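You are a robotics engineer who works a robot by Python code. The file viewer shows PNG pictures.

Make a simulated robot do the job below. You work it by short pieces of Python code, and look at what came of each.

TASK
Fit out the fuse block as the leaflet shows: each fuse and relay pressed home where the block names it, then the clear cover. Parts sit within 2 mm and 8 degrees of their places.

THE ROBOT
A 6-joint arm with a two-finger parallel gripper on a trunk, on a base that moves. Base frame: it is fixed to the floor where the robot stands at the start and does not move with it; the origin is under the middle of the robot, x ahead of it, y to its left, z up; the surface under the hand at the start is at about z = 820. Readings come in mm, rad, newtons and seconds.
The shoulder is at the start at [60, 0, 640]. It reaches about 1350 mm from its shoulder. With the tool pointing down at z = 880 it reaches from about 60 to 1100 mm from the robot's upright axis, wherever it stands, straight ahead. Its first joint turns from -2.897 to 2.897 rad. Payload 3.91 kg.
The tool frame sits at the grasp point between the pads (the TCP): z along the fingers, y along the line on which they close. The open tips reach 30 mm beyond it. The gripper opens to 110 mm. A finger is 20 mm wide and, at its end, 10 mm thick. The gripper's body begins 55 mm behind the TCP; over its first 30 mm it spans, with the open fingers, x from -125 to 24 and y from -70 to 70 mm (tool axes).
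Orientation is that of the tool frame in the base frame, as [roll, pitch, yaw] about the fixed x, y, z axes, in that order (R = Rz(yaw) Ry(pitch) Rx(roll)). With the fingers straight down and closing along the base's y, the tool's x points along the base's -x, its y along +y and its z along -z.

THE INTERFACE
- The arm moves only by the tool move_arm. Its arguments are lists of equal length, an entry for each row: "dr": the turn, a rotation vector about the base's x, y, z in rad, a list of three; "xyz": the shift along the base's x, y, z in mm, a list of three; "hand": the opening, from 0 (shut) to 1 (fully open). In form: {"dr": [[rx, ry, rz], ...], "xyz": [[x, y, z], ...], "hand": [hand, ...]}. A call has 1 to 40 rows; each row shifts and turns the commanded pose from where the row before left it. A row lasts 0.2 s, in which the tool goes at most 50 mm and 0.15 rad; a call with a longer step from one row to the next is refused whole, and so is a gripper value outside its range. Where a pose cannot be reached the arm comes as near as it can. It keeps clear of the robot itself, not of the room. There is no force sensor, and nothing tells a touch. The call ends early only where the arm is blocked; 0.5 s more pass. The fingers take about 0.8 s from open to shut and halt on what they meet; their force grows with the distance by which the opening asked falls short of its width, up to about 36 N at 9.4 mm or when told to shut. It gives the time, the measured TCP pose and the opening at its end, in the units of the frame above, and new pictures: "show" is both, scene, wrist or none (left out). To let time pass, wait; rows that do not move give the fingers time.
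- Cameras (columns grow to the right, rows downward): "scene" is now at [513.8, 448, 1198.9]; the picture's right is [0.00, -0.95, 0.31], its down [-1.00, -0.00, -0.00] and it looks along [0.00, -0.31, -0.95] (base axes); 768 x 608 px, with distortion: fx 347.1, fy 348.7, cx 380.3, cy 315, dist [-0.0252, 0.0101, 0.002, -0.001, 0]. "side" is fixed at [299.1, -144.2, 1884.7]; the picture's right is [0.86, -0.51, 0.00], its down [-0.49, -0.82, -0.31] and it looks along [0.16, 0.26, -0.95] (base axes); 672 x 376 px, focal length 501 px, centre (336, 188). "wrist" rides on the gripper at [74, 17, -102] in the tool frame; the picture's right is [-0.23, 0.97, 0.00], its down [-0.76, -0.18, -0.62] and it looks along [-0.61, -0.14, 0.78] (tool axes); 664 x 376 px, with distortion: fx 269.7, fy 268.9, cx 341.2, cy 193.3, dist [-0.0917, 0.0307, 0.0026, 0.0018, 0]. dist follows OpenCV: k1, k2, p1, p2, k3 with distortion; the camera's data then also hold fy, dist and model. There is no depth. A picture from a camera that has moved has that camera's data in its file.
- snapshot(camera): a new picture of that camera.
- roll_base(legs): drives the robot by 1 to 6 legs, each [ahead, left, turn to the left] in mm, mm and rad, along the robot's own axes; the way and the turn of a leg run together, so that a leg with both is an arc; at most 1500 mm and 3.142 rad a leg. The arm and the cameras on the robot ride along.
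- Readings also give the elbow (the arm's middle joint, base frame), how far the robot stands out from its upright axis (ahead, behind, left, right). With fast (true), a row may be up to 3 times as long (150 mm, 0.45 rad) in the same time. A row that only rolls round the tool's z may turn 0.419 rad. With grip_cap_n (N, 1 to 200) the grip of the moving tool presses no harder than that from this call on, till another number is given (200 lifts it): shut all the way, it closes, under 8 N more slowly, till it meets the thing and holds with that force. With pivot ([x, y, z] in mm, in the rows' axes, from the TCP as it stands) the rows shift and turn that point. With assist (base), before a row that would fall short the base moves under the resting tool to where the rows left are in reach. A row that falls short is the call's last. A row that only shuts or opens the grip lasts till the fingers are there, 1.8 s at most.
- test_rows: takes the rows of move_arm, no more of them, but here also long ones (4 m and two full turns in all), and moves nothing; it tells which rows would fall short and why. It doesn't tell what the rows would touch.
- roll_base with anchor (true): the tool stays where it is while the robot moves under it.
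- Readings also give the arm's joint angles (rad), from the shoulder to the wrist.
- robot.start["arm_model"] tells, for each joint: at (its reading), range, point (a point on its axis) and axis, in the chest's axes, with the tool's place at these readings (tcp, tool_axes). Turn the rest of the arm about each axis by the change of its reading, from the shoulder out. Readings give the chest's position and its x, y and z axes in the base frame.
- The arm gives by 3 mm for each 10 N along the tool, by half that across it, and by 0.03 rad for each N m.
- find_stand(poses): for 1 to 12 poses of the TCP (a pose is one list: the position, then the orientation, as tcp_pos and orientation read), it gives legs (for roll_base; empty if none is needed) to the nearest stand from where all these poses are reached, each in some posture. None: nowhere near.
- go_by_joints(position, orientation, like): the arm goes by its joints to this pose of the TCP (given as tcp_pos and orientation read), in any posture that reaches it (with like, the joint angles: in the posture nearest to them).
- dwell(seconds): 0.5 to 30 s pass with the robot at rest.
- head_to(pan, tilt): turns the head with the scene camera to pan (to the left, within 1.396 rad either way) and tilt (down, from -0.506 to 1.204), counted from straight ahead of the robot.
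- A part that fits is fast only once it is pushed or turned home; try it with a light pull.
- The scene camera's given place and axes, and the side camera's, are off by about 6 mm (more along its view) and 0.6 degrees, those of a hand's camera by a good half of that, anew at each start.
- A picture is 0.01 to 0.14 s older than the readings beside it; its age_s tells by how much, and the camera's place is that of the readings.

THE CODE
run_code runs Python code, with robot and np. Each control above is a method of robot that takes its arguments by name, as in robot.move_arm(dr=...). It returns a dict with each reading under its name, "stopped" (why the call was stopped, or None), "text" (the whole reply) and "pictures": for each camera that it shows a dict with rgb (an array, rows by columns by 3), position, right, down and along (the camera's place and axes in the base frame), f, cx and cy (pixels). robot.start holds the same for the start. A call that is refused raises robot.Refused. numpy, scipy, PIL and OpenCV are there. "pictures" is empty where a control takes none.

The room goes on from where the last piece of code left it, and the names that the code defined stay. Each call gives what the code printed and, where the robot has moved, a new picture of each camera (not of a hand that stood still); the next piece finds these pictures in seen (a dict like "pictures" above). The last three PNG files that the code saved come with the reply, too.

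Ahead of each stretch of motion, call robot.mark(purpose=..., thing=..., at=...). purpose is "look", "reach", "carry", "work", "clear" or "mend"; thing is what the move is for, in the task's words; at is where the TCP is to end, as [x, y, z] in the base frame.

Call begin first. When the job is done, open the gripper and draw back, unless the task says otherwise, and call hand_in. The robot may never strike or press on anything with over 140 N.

Request:
begin()

```text
The code runs in /workdir/runs/start0.
time_s: 0.0
tcp_pos: [403.2, 478.0, 1159.9]
orientation: [-3.139, -0.001, 3.14]
width: 110.1
joint angles: [-0.949, 0.01, 0.0, 1.396, -0.002, 1.733, 0.949]
elbow: [91.6, 40.5, 1232.4]
robot x, y, heading: [-1.3, 1.3, 0.002]
stands out: [531.0, 305.0, 548.0, 305.0]
chest position: [61.0, 1.4, 639.4]
chest axes: [[1.0, 0.0, -0.0022], [0.0, 1.0, -0.0017], [0.0022, 0.0017, 1.0]]
head pan, tilt: [-0.316, -0.005]
at 0 s; pictures: scene, wrist, side
```

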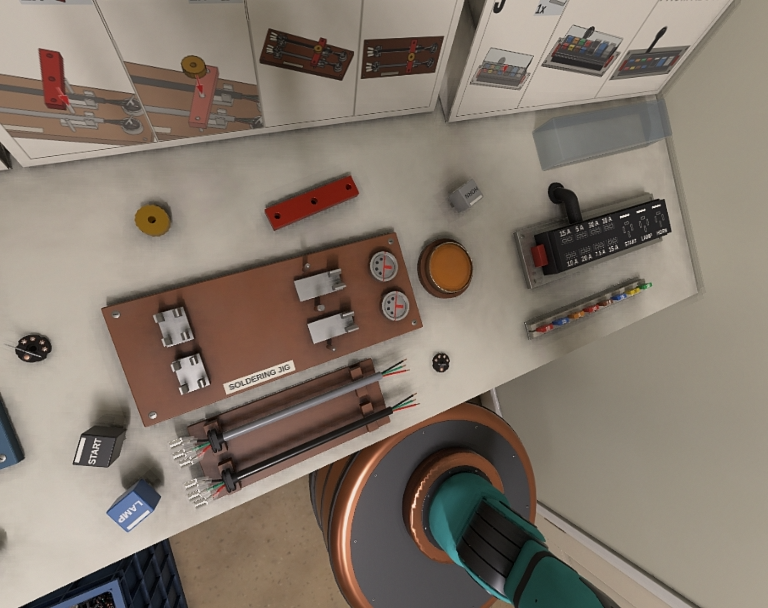

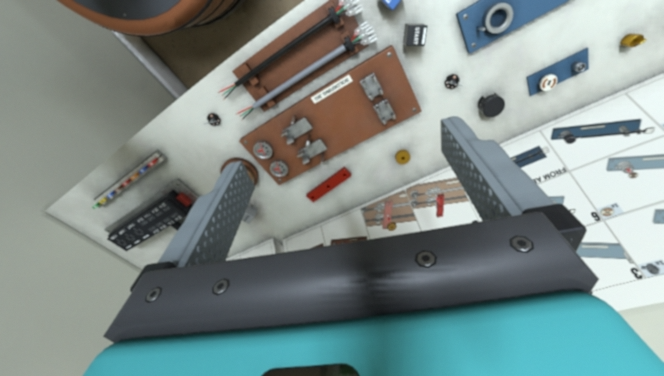

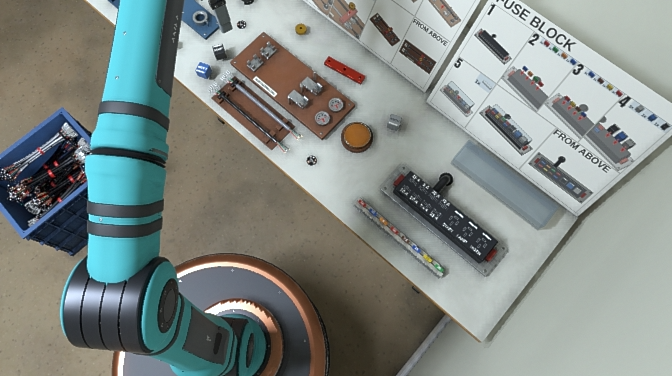

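```python
import cv2, json
from PIL import Image
s=robot.start
for k,v in s.items():
    if k!='pictures': print(k, v)
for c,p in s['pictures'].items():
    print(c,{k:v for k,v in p.items() if k!='rgb'}, p['rgb'].shape)
def crop(img,x0,y0,x1,y1,sc,name):
    im=Image.fromarray(img[y0:y1,x0:x1]).resize((int((x1-x0)*sc),int((y1-y0)*sc)),Image.BICUBIC); im.save(name)
P=s['pictures']
crop(P['side']['rgb'],420,0,672,230,5,'a.png')
crop(P['scene']['rgb'],490,70,720,350,4.5,'b.png')
crop(P['side']['rgb'],340,130,580,300,5,'c.png')
```

```text
stopped None
text time_s: 0.0
tcp_pos: [403.2, 478.0, 1159.9]
orientation: [-3.139, -0.001, 3.14]
width: 110.1
joint angles: [-0.949, 0.01, 0.0, 1.396, -0.002, 1.733, 0.949]
elbow: [91.6, 40.5, 1232.4]
robot x, y, heading: [-1.3, 1.3, 0.002]
stands out: [531.0, 305.0, 548.0, 305.0]
chest position: [61.0, 1.4, 639.4]
chest axes: [[1.0, 0.0, -0.0022], [0.0, 1.0, -0.0017], [0.0022, 0.0017, 1.0]]
head pan, tilt: [-0.316, -0.005]
time_s 0.0
tcp_pos [403.2, 478.0, 1159.9]
orientation [-3.139, -0.001, 3.14]
width 110.1
joint angles [-0.949, 0.01, 0.0, 1.396, -0.002, 1.733, 0.949]
elbow [91.6, 40.5, 1232.4]
robot x, y, heading [-1.3, 1.3, 0.002]
stands out [531.0, 305.0, 548.0, 305.0]
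chest position [61.0, 1.4, 639.4]
chest axes [[1.0, 0.0, -0.0022], [0.0, 1.0, -0.0017], [0.0022, 0.0017, 1.0]]
head pan, tilt [-0.316, -0.005]
arm_model {'at': [-0.94928, 0.01082, 0.0, 1.39609, -0.00087, 1.73329, 0.94911], 'range': [[-2.86234, 2.86234], [-1.46608, 2.05949], [0.0, 0.0], [0.03491, 2.56563], [-2.86234, 2.86234], [-2.00713, 2.00713], [-3.00197, 3.00197]], 'point': [[-1.1, -0.8, -149.3], [-1.4, -1.1, 0.7], [-0.6, 0.2, 178.5], [28.0, 40.8, 593.0], [124.0, 175.0, 667.7], [337.7, 473.3, 729.3], [337.9, 473.5, 659.3]], 'axis': [[0.0022, 0.0017, -1.0], [-0.813, 0.5822, -0.0008], [0.0, 0.0, 0.0], [-0.813, 0.5822, -0.0008], [0.5741, 0.8019, 0.1657], [-0.813, 0.5823, -0.0016], [0.0036, 0.0022, -1.0]], 'slides': [False, False, False, False, False, False, False], 'tcp': [338.4, 473.8, 524.3], 'tool_axes': [[-1.0, -0.0001, -0.0036], [-0.0001, 1.0, 0.0022], [0.0036, 0.0022, -1.0]]}
scene {'position': array([ 513.8,  448. , 1198.9]), 'right': array([ 3.000e-04, -9.501e-01,  3.118e-01]), 'down': array([-1.    , -0.0014, -0.0034]), 'along': array([ 0.0037, -0.3118, -0.9501]), 'f': 347.1, 'cx': 380.3, 'cy': 315.0, 'fy': 348.7, 'dist': array([-0.0252,  0.0101,  0.002 , -0.001 ,  0.    ]), 'model': 'radial', 'age_s': 0.016} (608, 768, 3)
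wrist {'position': array([ 330.3,  496. , 1261. ]), 'right': array([ 0.2281,  0.9737, -0.001 ]), 'down': array([ 0.7615, -0.1777,  0.6234]), 'along': array([ 0.6067, -0.1429, -0.7819]), 'f': 269.7, 'cx': 341.2, 'cy': 193.3, 'fy': 268.9, 'dist': array([-0.0917,  0.0307,  0.0026,  0.0018,  0.    ]), 'model': 'radial', 'age_s': 0.022} (376, 664, 3)
side {'position': array([ 299.1, -144.2, 1884.7]), 'right': array([ 0.8596, -0.5109,  0.    ]), 'down': array([-0.4863, -0.8182, -0.3068]), 'along': array([ 0.1567,  0.2637, -0.9518]), 'f': 501.2, 'cx': 336.0, 'cy': 188.0, 'age_s': 0.021} (376, 672, 3)
at 0 s; pictures: a.png, b.png, c.png
```

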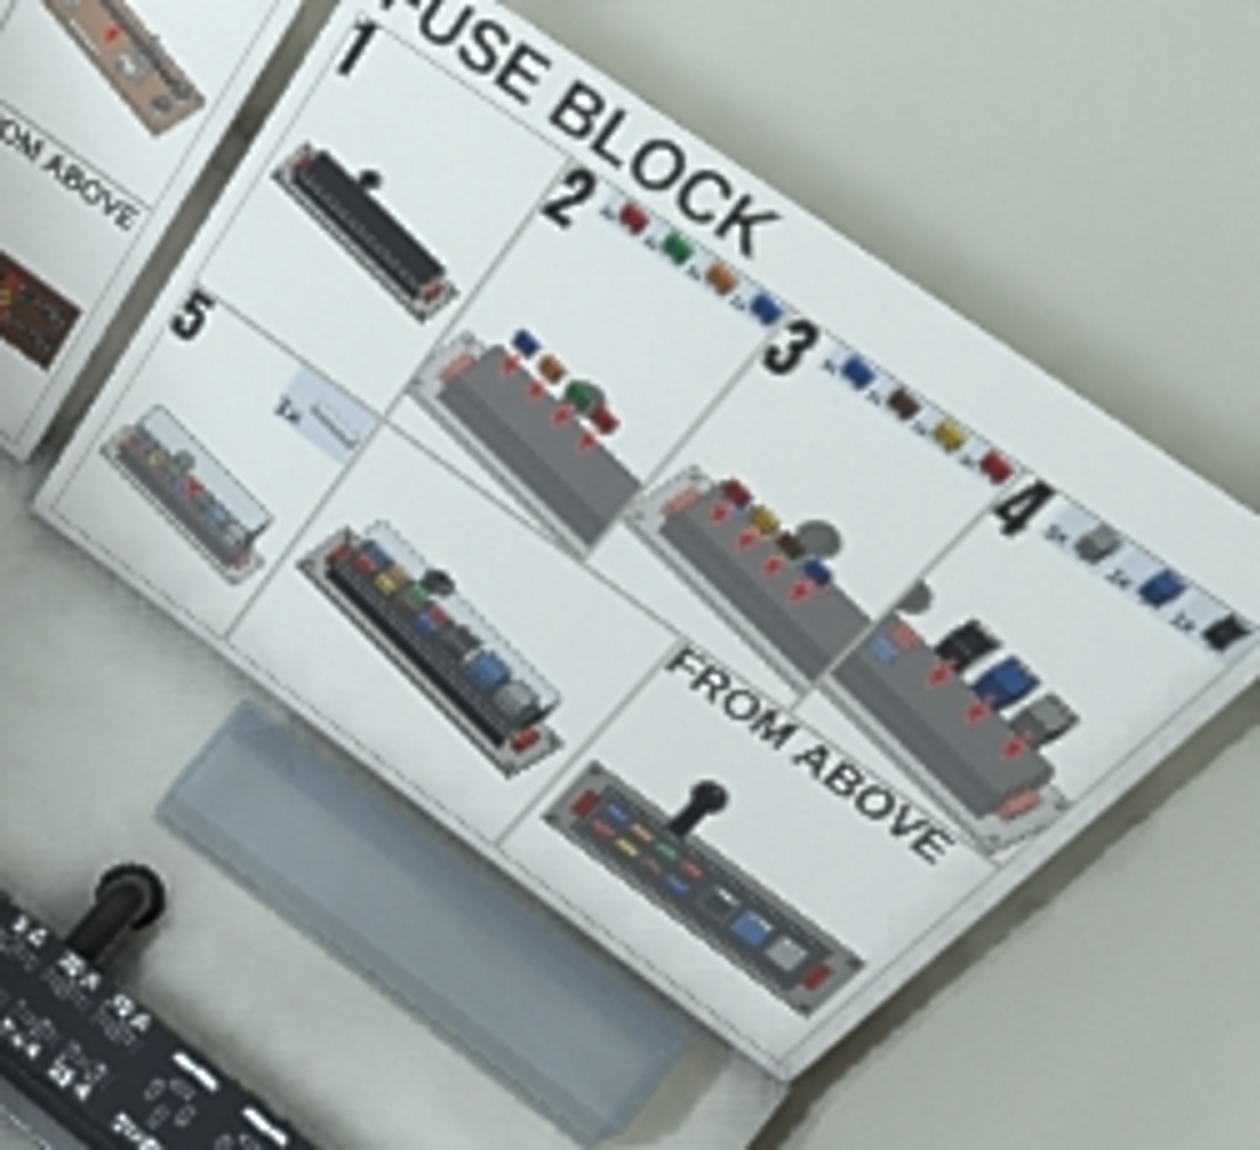

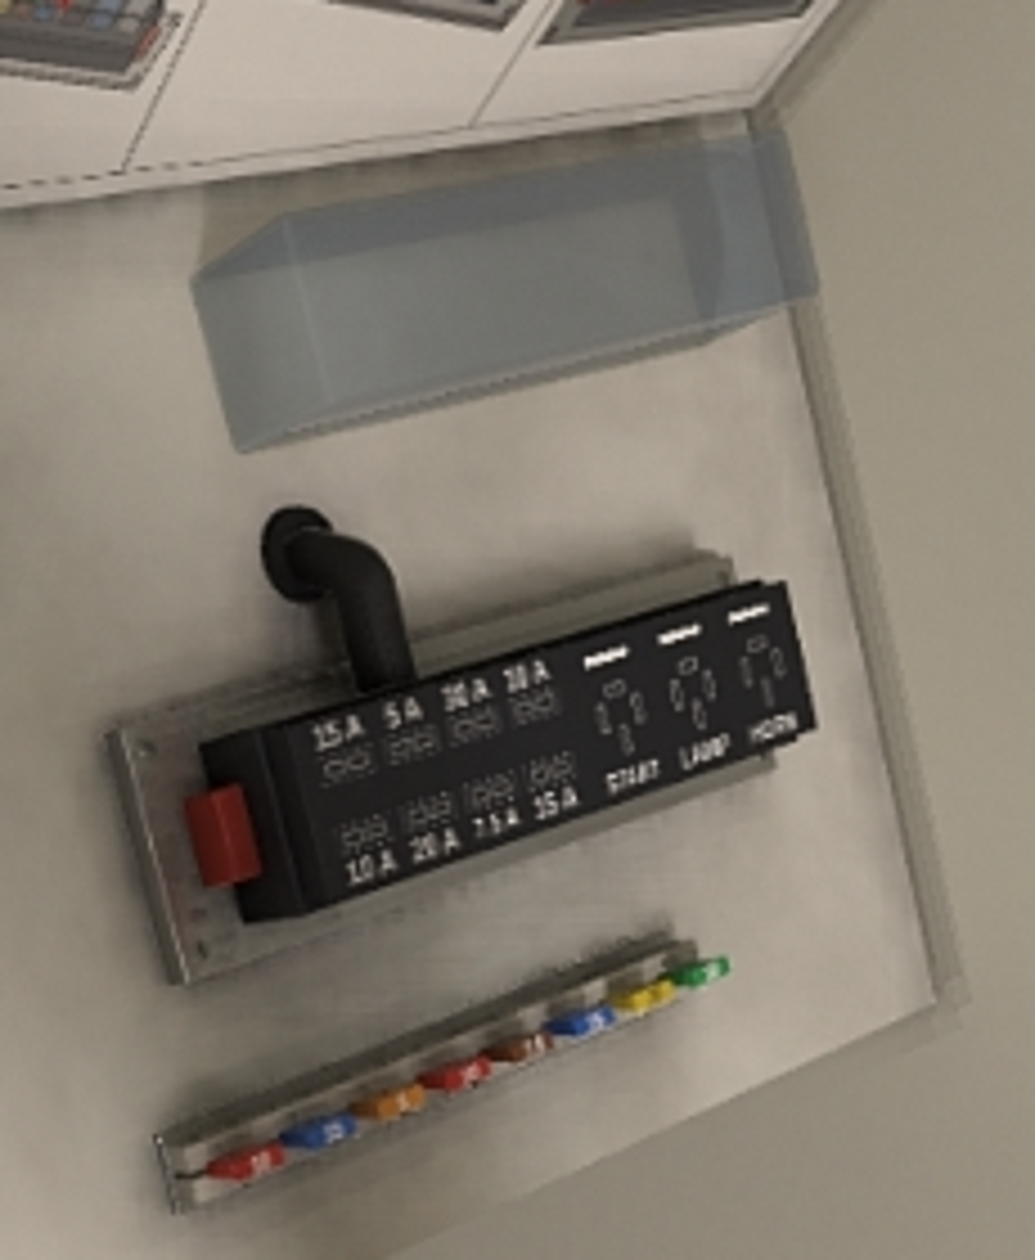

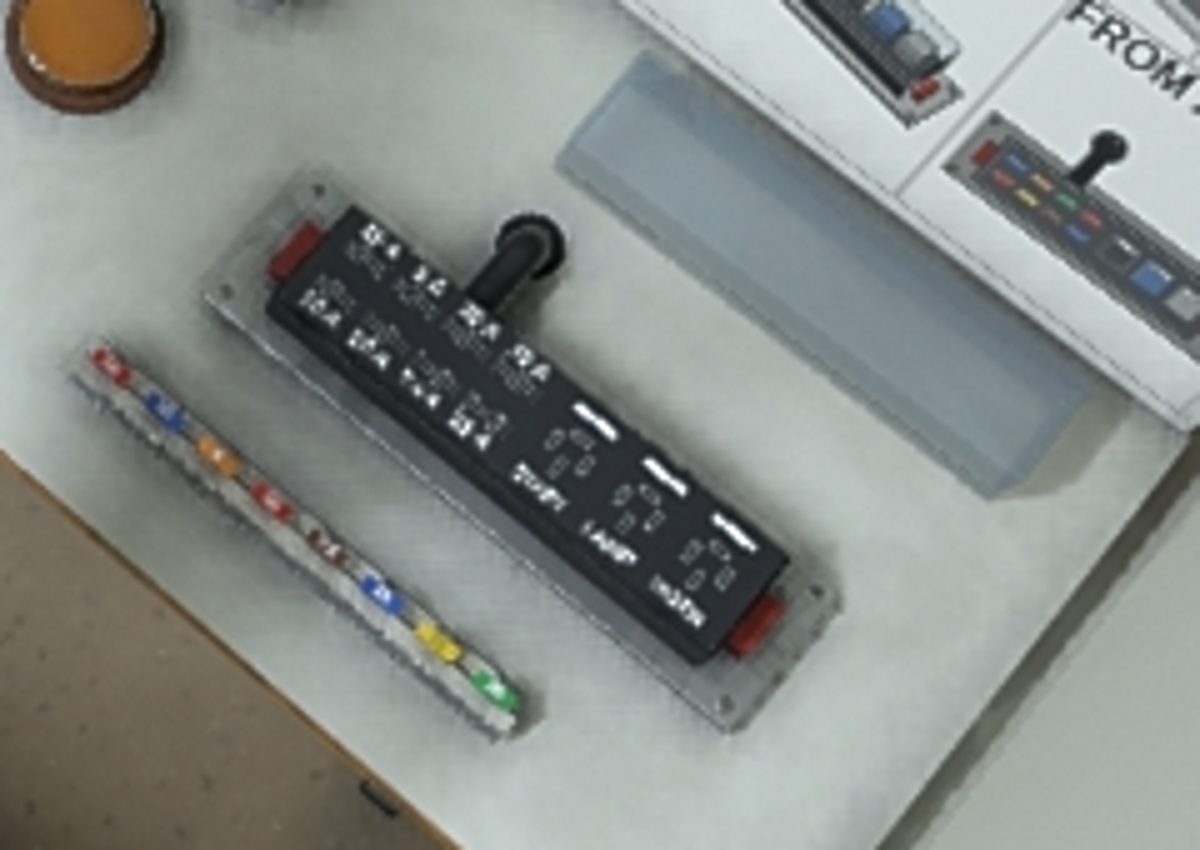

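```python
from scipy.spatial.transform import Rotation as Rot
from scipy.optimize import least_squares
np.set_printoptions(precision=2,suppress=True,linewidth=150)
def KD(p):
    K=np.array([[p['f'],0,p['cx']],[0,p.get('fy',p['f']),p['cy']],[0,0,1.]])
    D=np.array(p.get('dist',np.zeros(5)),float)
    return K,D
def Rc(p):
    R=np.array([p['right'],p['down'],p['along']],float).T
    u,_,vt=np.linalg.svd(R); return u@vt
def ray(p,uv):
    K,D=KD(p)
    n=cv2.undistortPointsIter(np.array(uv,float).reshape(-1,1,2),K,D,None,None,(3,50,1e-9)).reshape(-1,2)
    d=np.c_[n,np.ones(len(n))]@Rc(p).T
    return d/np.linalg.norm(d,axis=1)[:,None]
def onz(p,uv,z):
    d=ray(p,uv); o=np.array(p['position'],float)
    return (o+d*((z-o[2])/d[:,2])[:,None]).squeeze()
def proj(p,X):
    K,D=KD(p); X=np.array(X,float).reshape(-1,3)
    c=(X-np.array(p['position']))@Rc(p)
    uv,_=cv2.projectPoints(c,np.zeros(3),np.zeros(3),K,D)
    return uv.reshape(-1,2).squeeze()
def tri(obs):
    A=np.zeros((3,3));b=np.zeros(3)
    for p,uv in obs:
        d=ray(p,uv)[0];M=np.eye(3)-np.outer(d,d);A+=M;b+=M@np.array(p['position'])
    X=np.linalg.solve(A,b)
    return X,[np.round(proj(p,X)-np.array(uv),1) for p,uv in obs]
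P0=P
sc=lambda x,y:(490+x/4.5-0.5,70+y/4.5-0.5)
sd=lambda x,y:(340+x/5-0.5,130+y/5-0.5)
pairs={'f1':((262,1163),(110,365)),'f2':((332,1132),(165,410)),'f3':((402,1103),(219,455)),'f4':((470,1075),(272,501)),'f5':((533,1047),(327,547)),'f6':((596,1020),(381,593)),'f7':((655,995),(437,641)),'f8':((712,970),(495,688)),
'bar1':((606,657),(596,421)),'bar2':((679,634),(665,476)),'bar3':((748,612),(734,531)),
'screwA':((145,748),(318,189)),'screwB':((203,948),(226,291)),'grom':((297,553),(531,246)),
'covA':((285,213),(643,50)),'covB':((818,298),(1012,468))}
for k,(a,b) in pairs.items():
    print(k,*tri([(P['scene'],sc(*a)),(P['side'],sd(*b))]))
for k,a,b in [('horn',(470,195),(395,122)),('start',(93,449),(219,50)),('lamp',(127,510),(203,68))]:
    print(k,*tri([(P['scene'],a),(P['side'],b)]))
crop(P['scene']['rgb'],50,400,190,550,7,'a.png')
crop(P['scene']['rgb'],420,160,510,240,10,'b.png')
crop(P['side']['rgb'],170,0,430,160,5,'c.png')
```

```text
f1 [501.02  90.99 830.95] [array([ 0.5, -1.8]), array([-1.1,  0.4])]
f2 [510.68  61.83 828.97] [array([ 0.6, -2.2]), array([-1.3,  0.5])]
f3 [519.9   32.84 828.31] [array([ 0.7, -2.4]), array([-1.5,  0.6])]
f4 [528.77   3.9  827.91] [array([ 0.6, -2.3]), array([-1.4,  0.6])]
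f5 [538.25 -25.05 826.78] [array([ 0.7, -2.3]), array([-1.5,  0.7])]
f6 [547.38 -53.64 826.72] [array([ 0.6, -2.2]), array([-1.4,  0.7])]
f7 [556.57 -82.95 825.68] [array([ 0.6, -2.2]), array([-1.4,  0.7])]
f8 [ 566.31 -112.05  824.98] [array([ 0.7, -2.3]), array([-1.6,  0.8])]
bar1 [663.4  -40.25 841.48] [array([ 0.9, -3.2]), array([-1.7,  1.2])]
bar2 [674.87 -75.22 840.59] [array([ 1. , -3.3]), array([-1.8,  1.3])]
bar3 [ 686.24 -109.75  839.77] [array([ 1. , -3.3]), array([-1.9,  1.3])]
screwA [627.82 117.09 812.8 ] [array([ 0.7, -3.2]), array([-1.6,  1. ])]
screwB [566.55  97.31 814.32] [array([ 0.5, -2.2]), array([-1.2,  0.6])]
grom [699.48  46.43 802.01] [array([ 0.7, -3.1]), array([-1.5,  1.2])]
covA [781.26  90.04 842.09] [array([ 0.6, -3.5]), array([-1.3,  1.3])]
covB [ 802.28 -149.05  839.28] [array([ 1.7, -5.2]), array([-2.6,  2.3])]
horn [665.13 213.42 835.64] [array([ 0.5, -3.7]), array([-1.5,  1.2])]
start [405.16 584.41 849.74] [array([ 3.5, -2.5]), array([-1. , -0.6])]
lamp [350.79 559.61 850.53] [array([ 3.5, -2.9]), array([-1.1, -0.7])]
at 0 s; pictures: a.png, b.png, c.png
```

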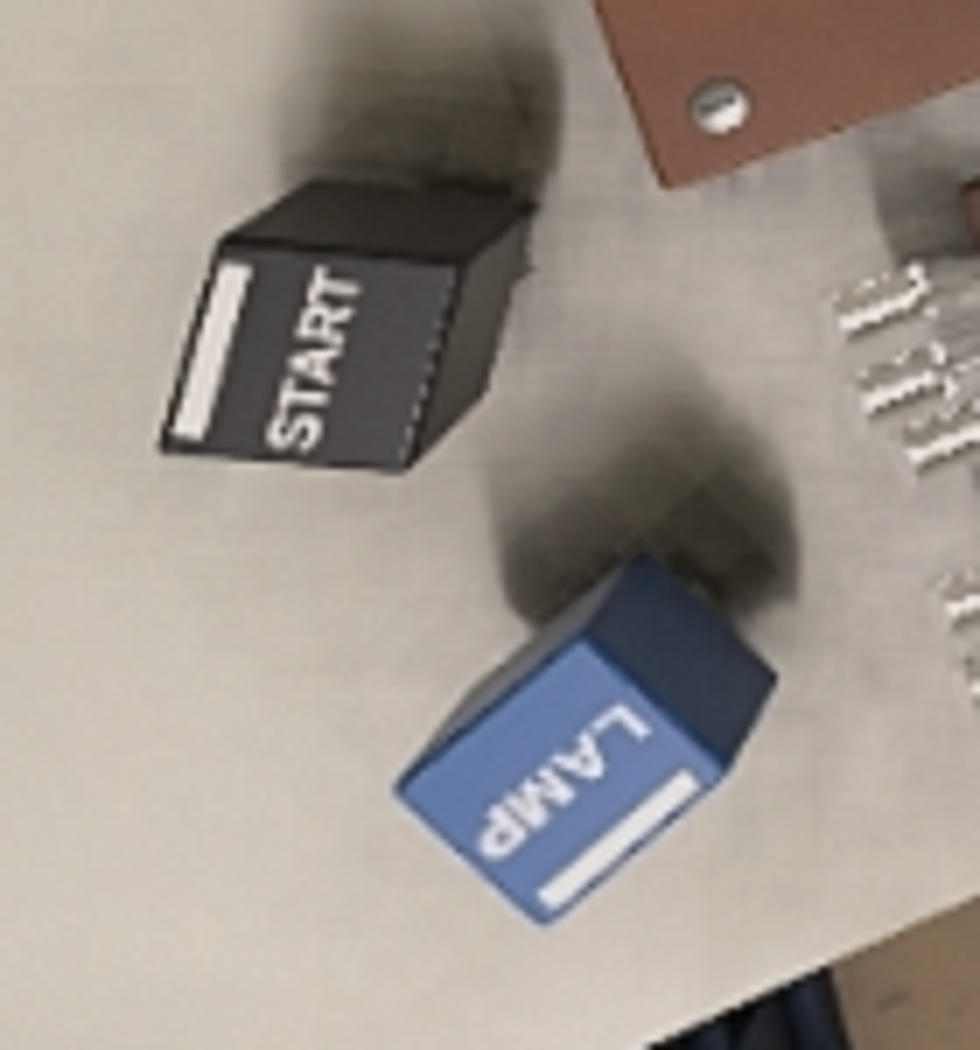

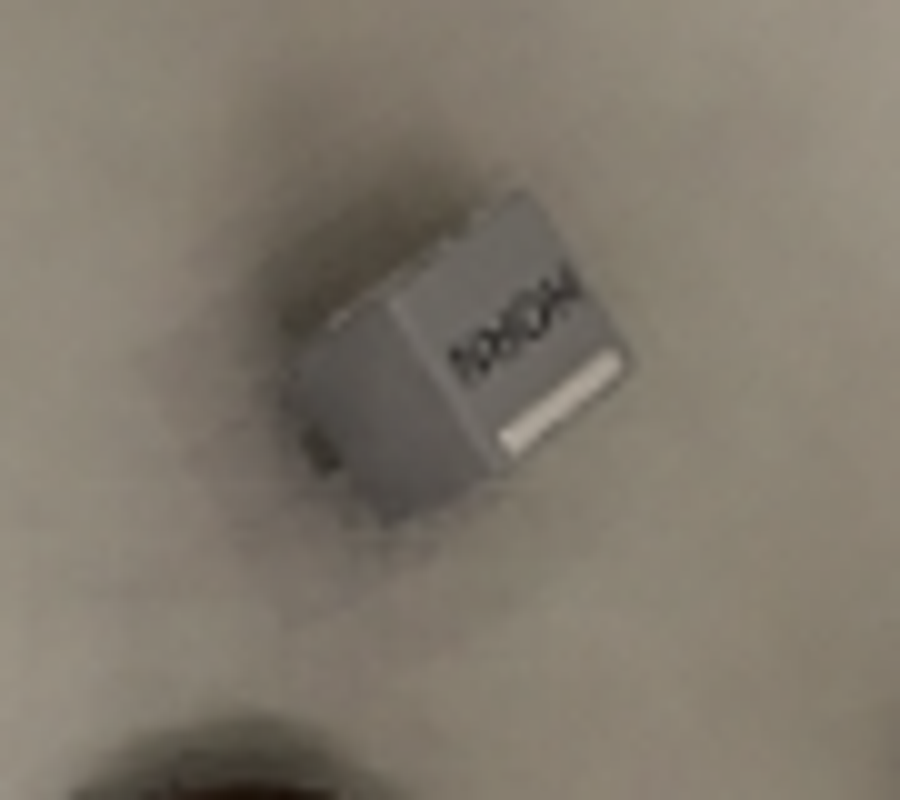

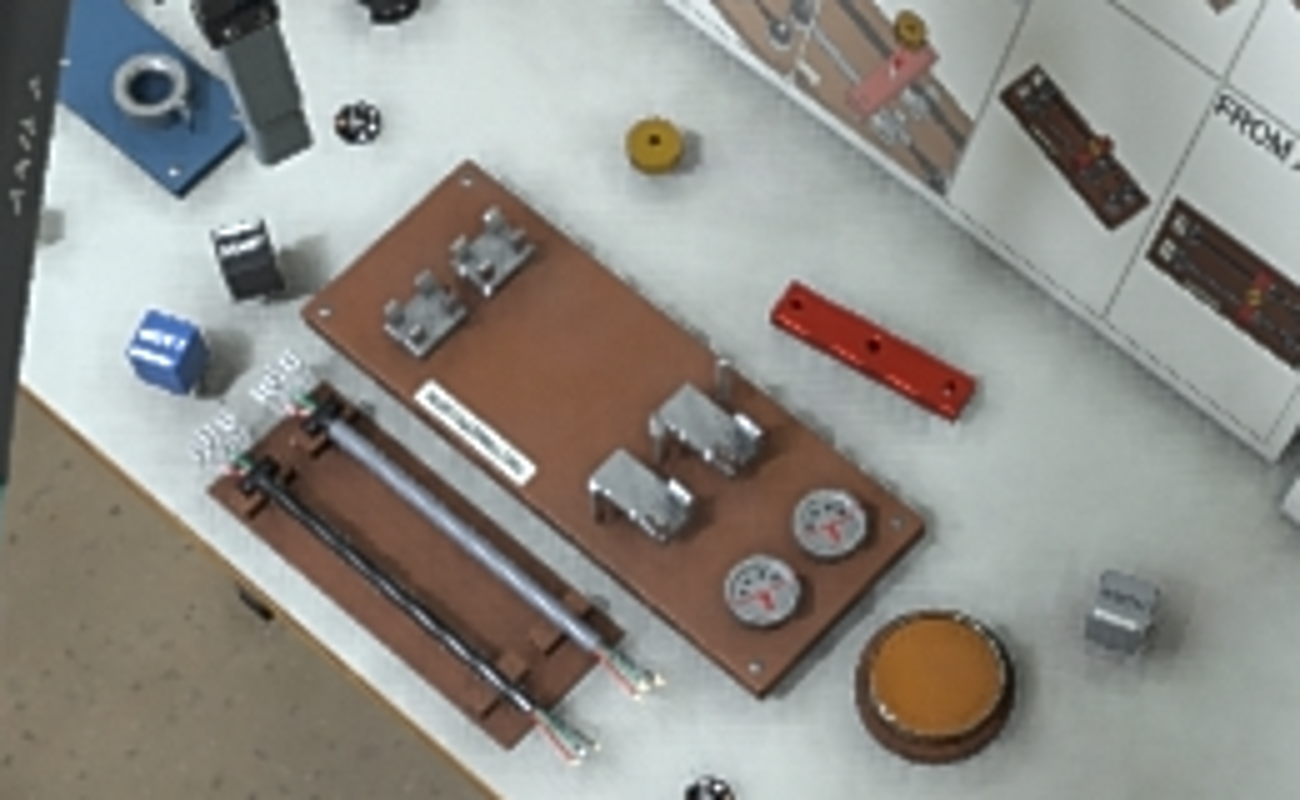

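```python
S=P['side'];C=P['scene'];W=P['wrist']
print('table corner front right',tri([(C,(697,293)),(S,(485,341))]))
print('leaflet BR',tri([(C,(659,93)),(S,(577,215))]))
print('leaflet BL',tri([(C,(448,122)),(S,(427,102))]))
print('table right edge',onz(S,[(485,341),(578,218)],815))
print('wall base',onz(S,[(398,374),(446,318)],0), onz(C,[(545,520),(615,600),(490,395)],0))
print('leaflet top', ray(S,[(671,103),(520,0)]))
th=np.radians(17.8);U=np.array([np.cos(th),np.sin(th),0]);V=np.array([-np.sin(th),np.cos(th),0])
for n,X in [('corner',onz(S,(485,341),815)),('wall',onz(S,(446,318),0)),('wall',onz(S,(398,374),0)),('bar3',[686,-110,840]),('f8',[566,-112,825]),('f1',[501,91,830]),('covB',[802,-149,839]),('covA',[781,90,842]),('leafBR',onz(S,(577,215),815)),('leafBL',onz(S,(427,102),815))]:
    print(n,np.dot(X,U),np.dot(X,V))
crop(S['rgb'],300,150,672,376,3,'a.png')
crop(W['rgb'],0,0,664,376,2,'b.png')
crop(C['rgb'],400,0,768,608,2,'c.png')
```

```text
table corner front right (array([ 565.15, -286.96,  794.99]), [array([ 1.7, -4.8]), array([-3.8,  1.9])])
leaflet BR (array([ 896.05, -174.77,  806.18]), [array([ 1.7, -5.6]), array([-2.7,  2.6])])
leaflet BL (array([768.72, 227.27, 806.96]), [array([ 0.2, -4.4]), array([-1.5,  1.6])])
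table right edge [[ 569.05 -285.34  815.  ]
 [ 897.46 -179.43  815.  ]]
wall base [[ 445.18 -326.59    0.  ]
 [ 699.77 -255.01    0.  ]] [[ -365.69  -700.08     0.  ]
 [ -820.8  -1118.71     0.  ]
 [  195.62  -415.41     0.  ]]
leaflet top [[ 0.67  0.05 -0.74]
 [ 0.58  0.34 -0.74]]
corner 454.58585703982425 -445.6403033854461
wall 588.3143240876724 -456.7190228280604
wall 324.0323520096216 -447.0444909417657
bar3 619.5342798751656 -314.44121240632575
f8 504.6673621361827 -279.66203459623733
f1 504.8350985154541 -66.5095730469813
covB 718.0591725396926 -387.03491409898936
covA 771.1256331782898 -153.05638782939303
leafBR 803.9654391484585 -439.7834233445742
leafBL 802.7610746809692 -20.173643345417865
at 0 s; pictures: a.png, b.png, c.png
```

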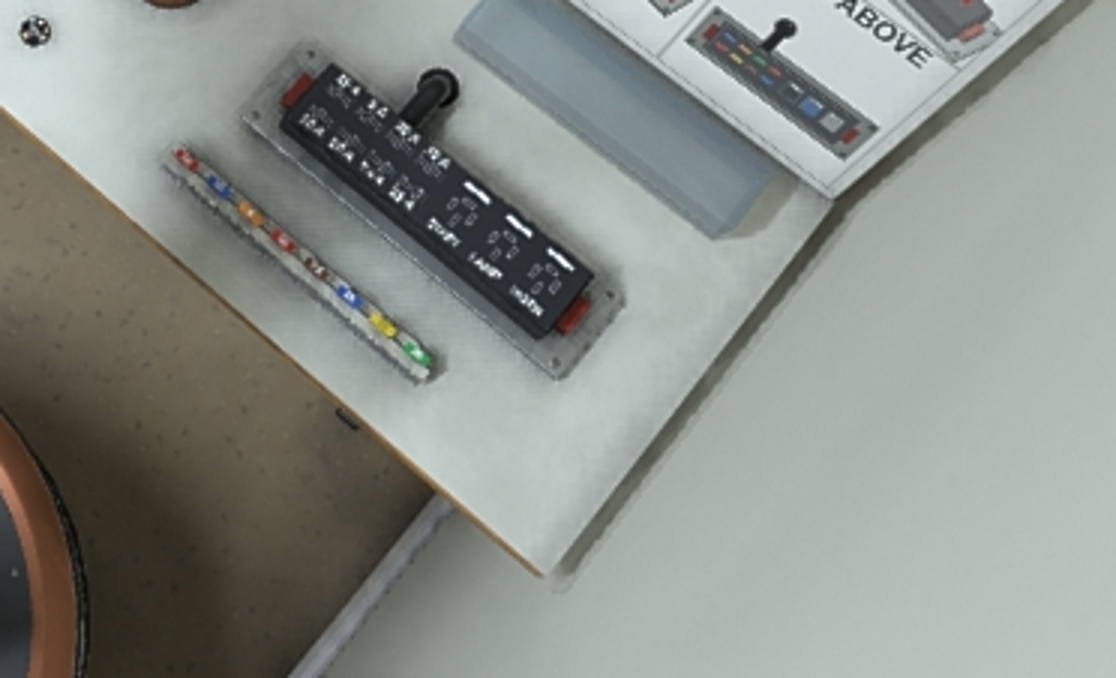

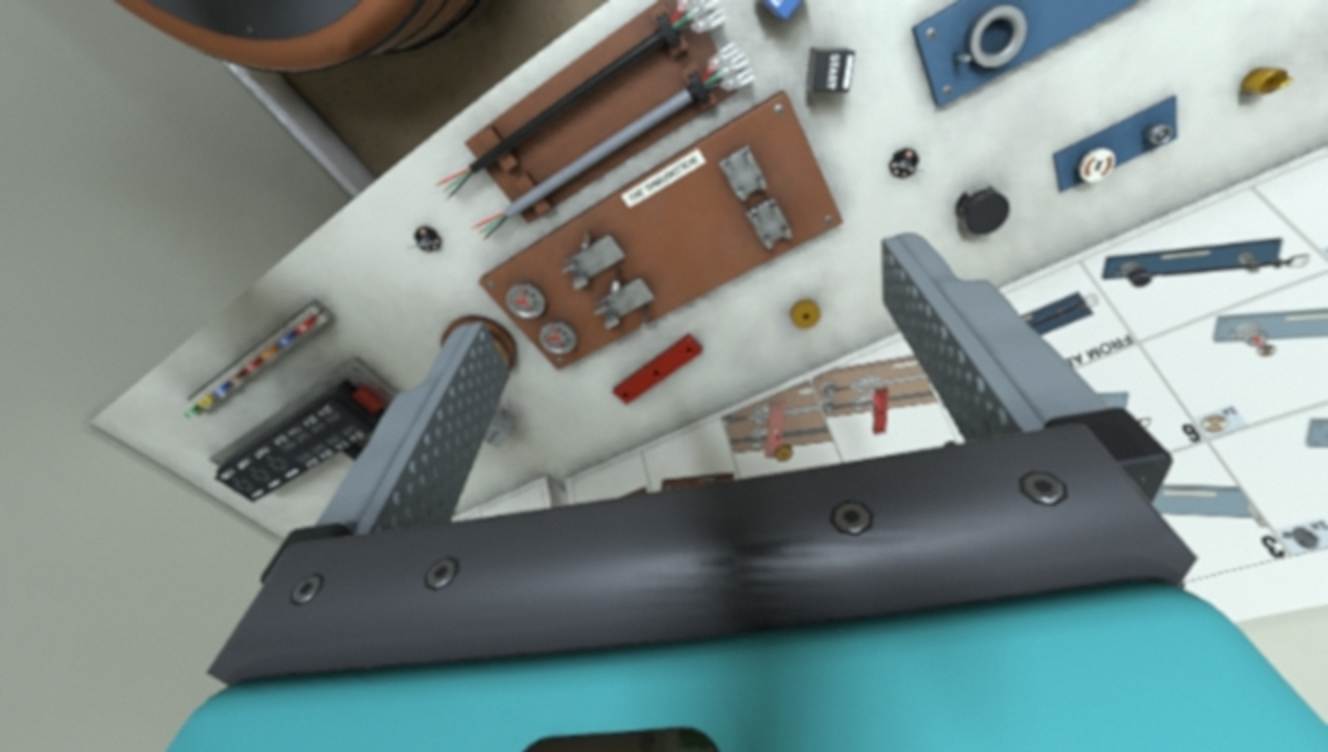

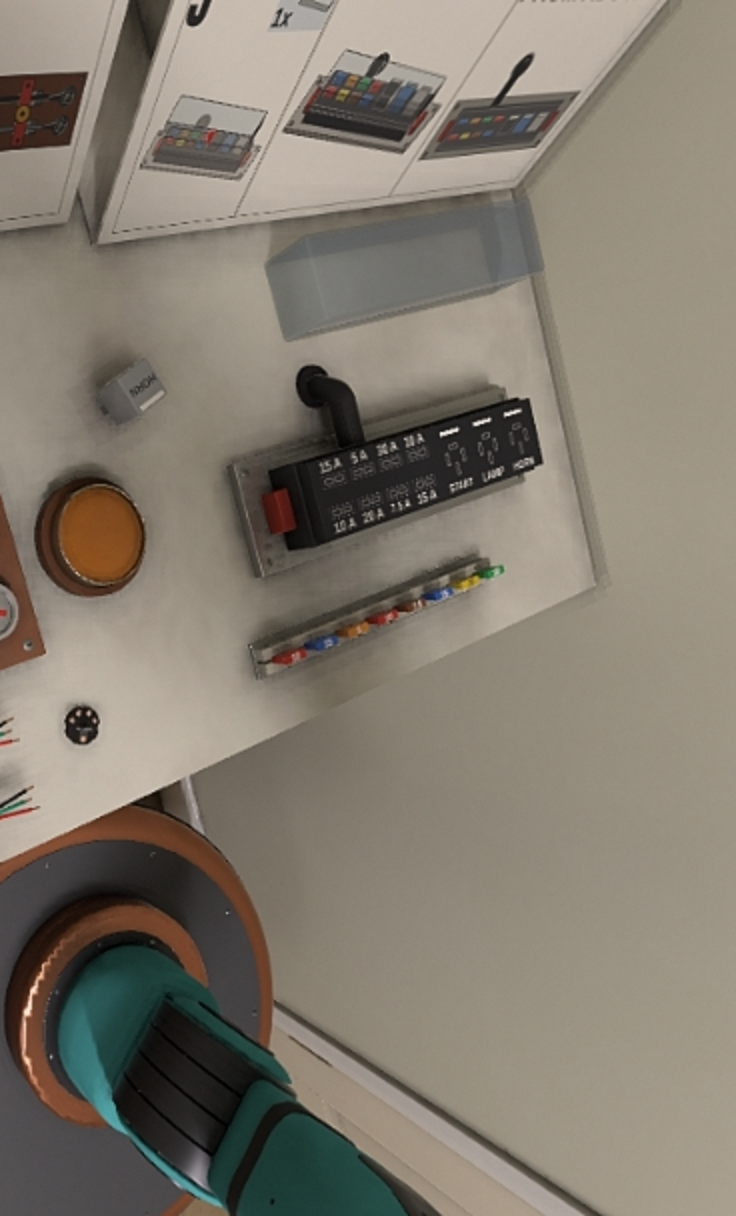

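```python
LOG=[]
def keep(r,tag):
    e={'tag':tag,'pos':np.array(r['tcp_pos'],float),'rpy':np.array(r['orientation'],float),'w':r['width'],'pics':dict(r.get('pictures',{})),'t':r['time_s'],'q':r['joint angles']}
    LOG.append(e); return e
keep(robot.start,'start')
robot.mark(purpose='look',thing='fuses and fuse block',at=[403.2,478.0,1159.9])
r=robot.head_to(pan=0.0,tilt=0.7)
print(r['text']); e=keep(r,'head')
print({k:v for k,v in r['pictures']['scene'].items() if k!='rgb'})
```

```text
time_s: 1.4
tcp_pos: [403.4, 478.2, 1159.5]
orientation: [-3.139, -0.003, 3.14]
width: 110.1
joint angles: [-0.949, 0.012, 0.0, 1.396, 0.0, 1.735, 0.949]
elbow: [91.6, 40.5, 1232.4]
robot x, y, heading: [-1.3, 1.3, 0.002]
stands out: [514.0, 305.0, 548.0, 305.0]
chest position: [61.0, 1.4, 639.4]
chest axes: [[1.0, 0.0, -0.0022], [0.0, 1.0, -0.0017], [0.0022, 0.0017, 1.0]]
head pan, tilt: [-0.079, 0.524]
cut short: leg 1
{'position': array([ 462.3,  470.4, 1194.3]), 'right': array([ 0.  , -1.  ,  0.08]), 'down': array([-0.87,  0.04,  0.5 ]), 'along': array([-0.5 , -0.07, -0.86]), 'f': 347.1, 'cx': 380.3, 'cy': 315.0, 'fy': 348.7, 'dist': array([-0.03,  0.01,  0.  , -0.  ,  0.  ]), 'model': 'radial', 'age_s': 0.035}
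at 1 s; pictures: scene, wrist, side
```

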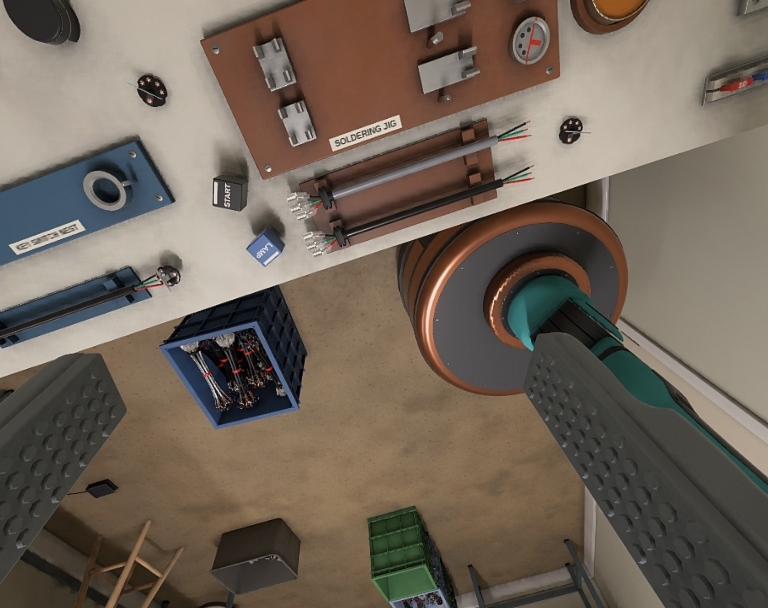

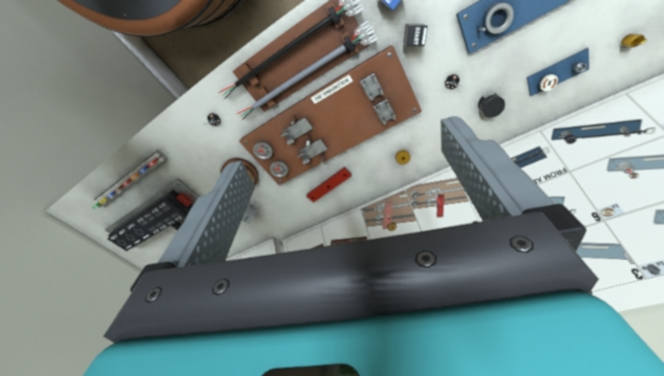

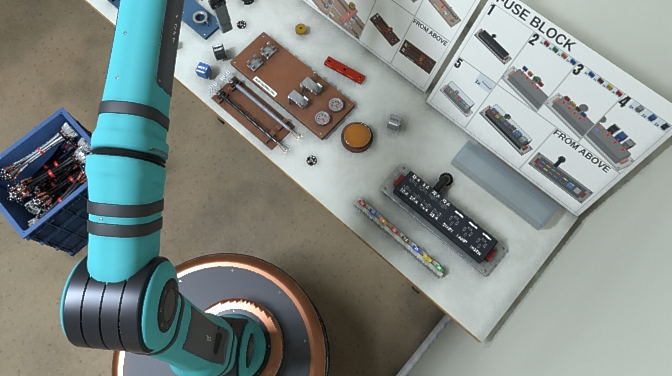

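```python
np.set_printoptions(precision=3,suppress=True,linewidth=160)
R0=np.diag([-1.,1,-1])
def Rz(a): return Rot.from_rotvec([0,0,a]).as_matrix()
def Rof(e): return Rot.from_euler('xyz',e['rpy']).as_matrix()
def Rtool(psi): return Rz(psi)@R0
def yawof(R):
    y=R[:,1]; return np.arctan2(-y[0],y[1])
CMD={'pos':np.array([403.3,478.1,1159.7]),'psi':0.0,'tilt':np.zeros(3),'hand':110.}
def plan(wps,vmax=45,wmax=0.14,blend=25,nmin=2,hspan=(0,1)):
    """wps: list of (pos,psi,hand_mm). smooth path from CMD through wps"""
    pts=[np.r_[CMD['pos'],CMD['psi'],CMD['hand']]]+[np.r_[p,a,h] for p,a,h in wps]
    pts=np.array(pts,float)
    d=np.diff(pts,axis=0)
    L=np.maximum(np.maximum(np.linalg.norm(d[:,:3],axis=1)/vmax,np.abs(d[:,3])/wmax),1e-3)
    s=np.r_[0,np.cumsum(L)]
    N=2000; ss=np.linspace(0,s[-1],N)
    Q=np.stack([np.interp(ss,s,pts[:,i]) for i in range(5)],1)
    if len(wps)>1 and blend>0:
        k=int(min(blend/vmax,L.min()*0.9)/s[-1]*N)
        if k>1:
            pad=np.vstack([2*Q[0]-Q[k:0:-1],Q,2*Q[-1]-Q[-2:-k-2:-1]])
            ker=np.ones(2*k+1)/(2*k+1)
            Q=np.stack([np.convolve(pad[:,i],ker,'valid') for i in range(5)],1)
    T=s[-1]; ra=min(2.0,max(T,1)); n=max(nmin,int(np.ceil(T+ra)))
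    t=np.linspace(0,n,20*n+1); ra=min(ra,n/2)
    v=np.minimum(1,np.minimum(t,n-t)/ra); c=np.r_[0,np.cumsum((v[1:]+v[:-1])/2)]; c/=c[-1]
    u=c[::20]*s[-1]
    return np.stack([np.interp(u,ss,Q[:,i]) for i in range(5)],1)
def rows_of(Q,dtilt=None):
    d=np.diff(Q,axis=0); n=len(d)
    dr=np.zeros((n,3)); dr[:,2]=d[:,3]
    if dtilt is not None: dr+=np.array(dtilt)/n
    return dict(dr=dr.tolist(),xyz=d[:,:3].tolist(),hand=np.clip(Q[1:,4]/110.,0,1).tolist())
def run(Q,tag,dtilt=None,show='both',**kw):
    rows=rows_of(Q,dtilt)
    r=robot.move_arm(**rows,show=show,**kw)
    CMD['pos']=Q[-1,:3].copy();CMD['psi']=Q[-1,3];CMD['hand']=Q[-1,4]
    e=keep(r,tag); e['cmd']=Q[-1].copy(); R=Rof(e)
    err=Rot.from_matrix(R@Rtool(CMD['psi']).T).as_rotvec()
    print(len(LOG)-1,tag,'rows',len(rows['hand']),'t',r['time_s'],'pos',e['pos'],'pos-cmd',e['pos']-CMD['pos'],'roterr',err,'w',r['width'],'stopped',r['stopped'],'q',r['joint angles'])
    if 'short' in r['text'] or r['stopped']: print(r['text'])
    return e
def go(wps,tag,dtilt=None,show='both',cap=None,**kw):
    ex={} if cap is None else {'grip_cap_n':cap}
    return run(plan(wps,**kw),tag,dtilt,show,**ex)
PSI=np.radians(107.8)
Q=plan([([490,170,1060],np.radians(70),60)])
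print(robot.test_rows(**rows_of(Q))['text'])
robot.mark(purpose='reach',thing='red 10 A fuse',at=[529,4,860])
e=run(Q,'way1')
```

```text
every row is in reach
2 way1 rows 11 t 5.1 pos [ 489.6  168.4 1061.4] pos-cmd [-0.4 -1.6  1.4] roterr [ 0.003  0.002 -0.001] w 59.9 stopped None q [-0.37, -0.227, 0.0, 1.808, 0.003, 1.559, -0.852]
at 5 s; pictures: scene, wrist, side
```

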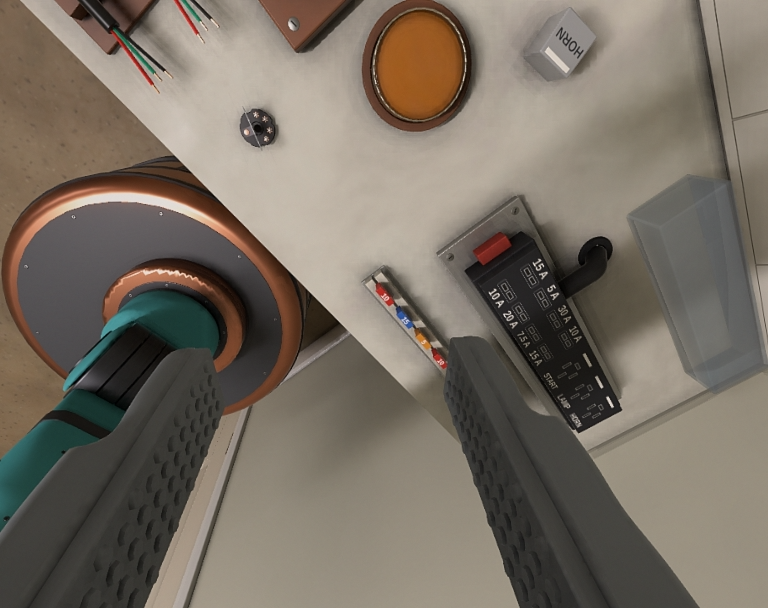

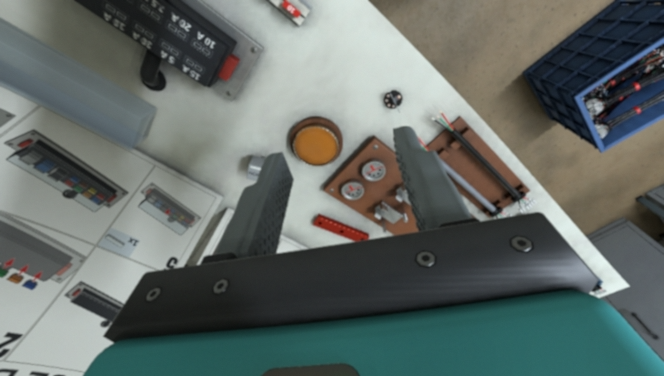

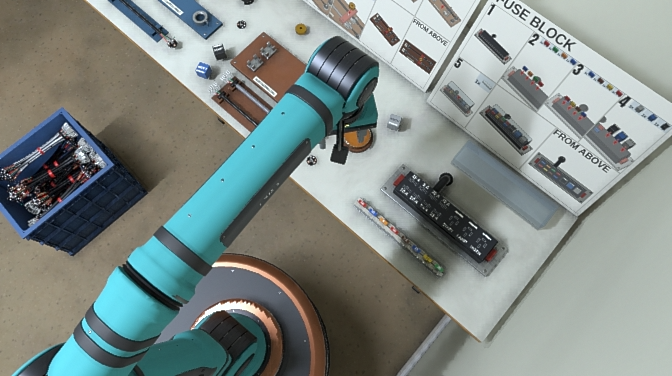

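```python
e=go([([530,22,955],PSI,34)],'way2')
```

```text
3 way2 rows 7 t 7.3 pos [531.   20.2 956.7] pos-cmd [ 1.  -1.8  1.7] roterr [0.002 0.004 0.001] w 34.4 stopped None q [-0.042, -0.204, 0.0, 1.983, 0.002, 1.367, -1.841]
at 7 s; pictures: scene, wrist, side
```

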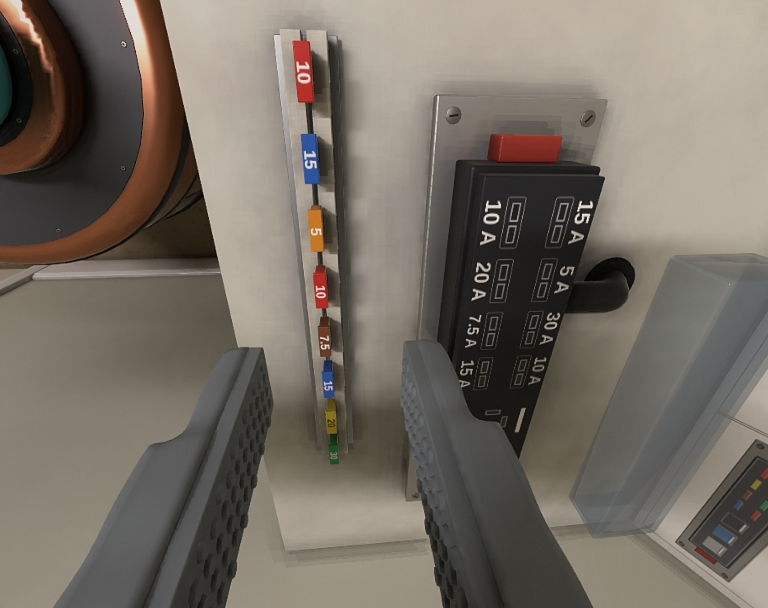

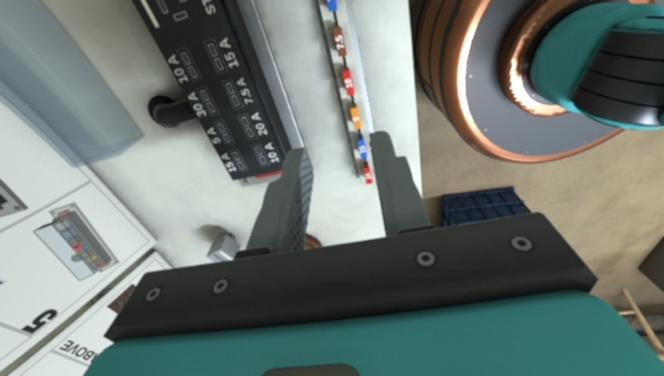

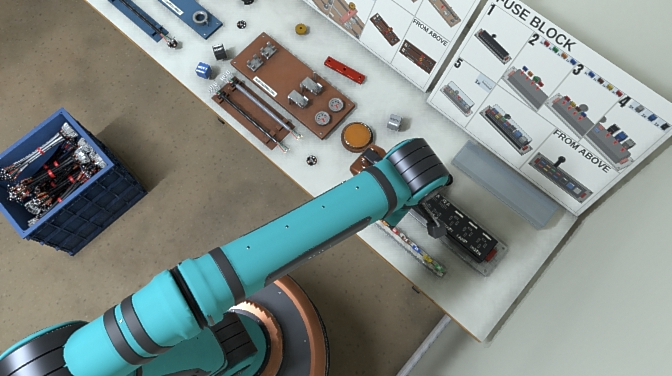

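```python
for i,e in enumerate(LOG):
    R=Rof(e)
    for c in ('scene','wrist'):
        if c in e['pics']:
            p=e['pics'][c]
            print(i,c,R.T@(p['position']-e['pos']),Rot.from_matrix(R.T@Rc(p)).as_rotvec(),p['age_s'])
def gridcrop(img,x0,y0,x1,y1,sc,name=None,step=20,pts=None,gamma=1.0):
    sub=img[y0:y1,x0:x1]
    if gamma!=1: sub=(255*(sub/255.)**gamma).astype(np.uint8)
    im=np.array(Image.fromarray(sub).resize((int((x1-x0)*sc),int((y1-y0)*sc)),Image.BICUBIC))
    if step:
        for x in range((x0//step+1)*step,x1,step):
            X=int((x-x0+0.5)*sc); cv2.line(im,(X,0),(X,8),(255,255,0),1); cv2.putText(im,str(x),(X-12,20),0,0.4,(255,255,0),1)
        for y in range((y0//step+1)*step,y1,step):
            Y=int((y-y0+0.5)*sc); cv2.line(im,(0,Y),(8,Y),(255,255,0),1); cv2.putText(im,str(y),(10,Y+4),0,0.4,(255,255,0),1)
    if pts is not None:
        for x,y in np.array(pts).reshape(-1,2):
            cv2.drawMarker(im,(int(round((x-x0+0.5)*sc-.5)),int(round((y-y0+0.5)*sc-.5))),(0,255,0),cv2.MARKER_CROSS,9,1)
    if name: Image.fromarray(im).save(name)
    return im
gridcrop(LOG[3]['pics']['scene']['rgb'],260,20,640,300,3.5,'a.png')
gridcrop(LOG[3]['pics']['scene']['rgb'],210,270,590,520,3.5,'b.png')
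gridcrop(LOG[3]['pics']['wrist']['rgb'],130,0,430,200,4.5,'c.png');
```

```text
0 scene [-110.609  -29.925  -39.033] [ 0.251  0.243 -1.559] 0.016
0 wrist [  73.03    17.622 -101.073] [-0.48  -0.602  1.723] 0.022
1 scene [-58.808  -7.797 -34.956] [-0.348  0.468 -1.512] 0.035
2 scene [-58.076  -8.318 -35.206] [-0.348  0.47  -1.512] 0.035
2 wrist [  73.412   15.855 -102.606] [-0.478 -0.603  1.721] 0.042
3 scene [-58.491  -7.138 -34.551] [-0.35   0.469 -1.51 ] 0.04
3 wrist [  72.218   16.909 -101.257] [-0.479 -0.6    1.724] 0.013
at 7 s; pictures: a.png, b.png, c.png
```

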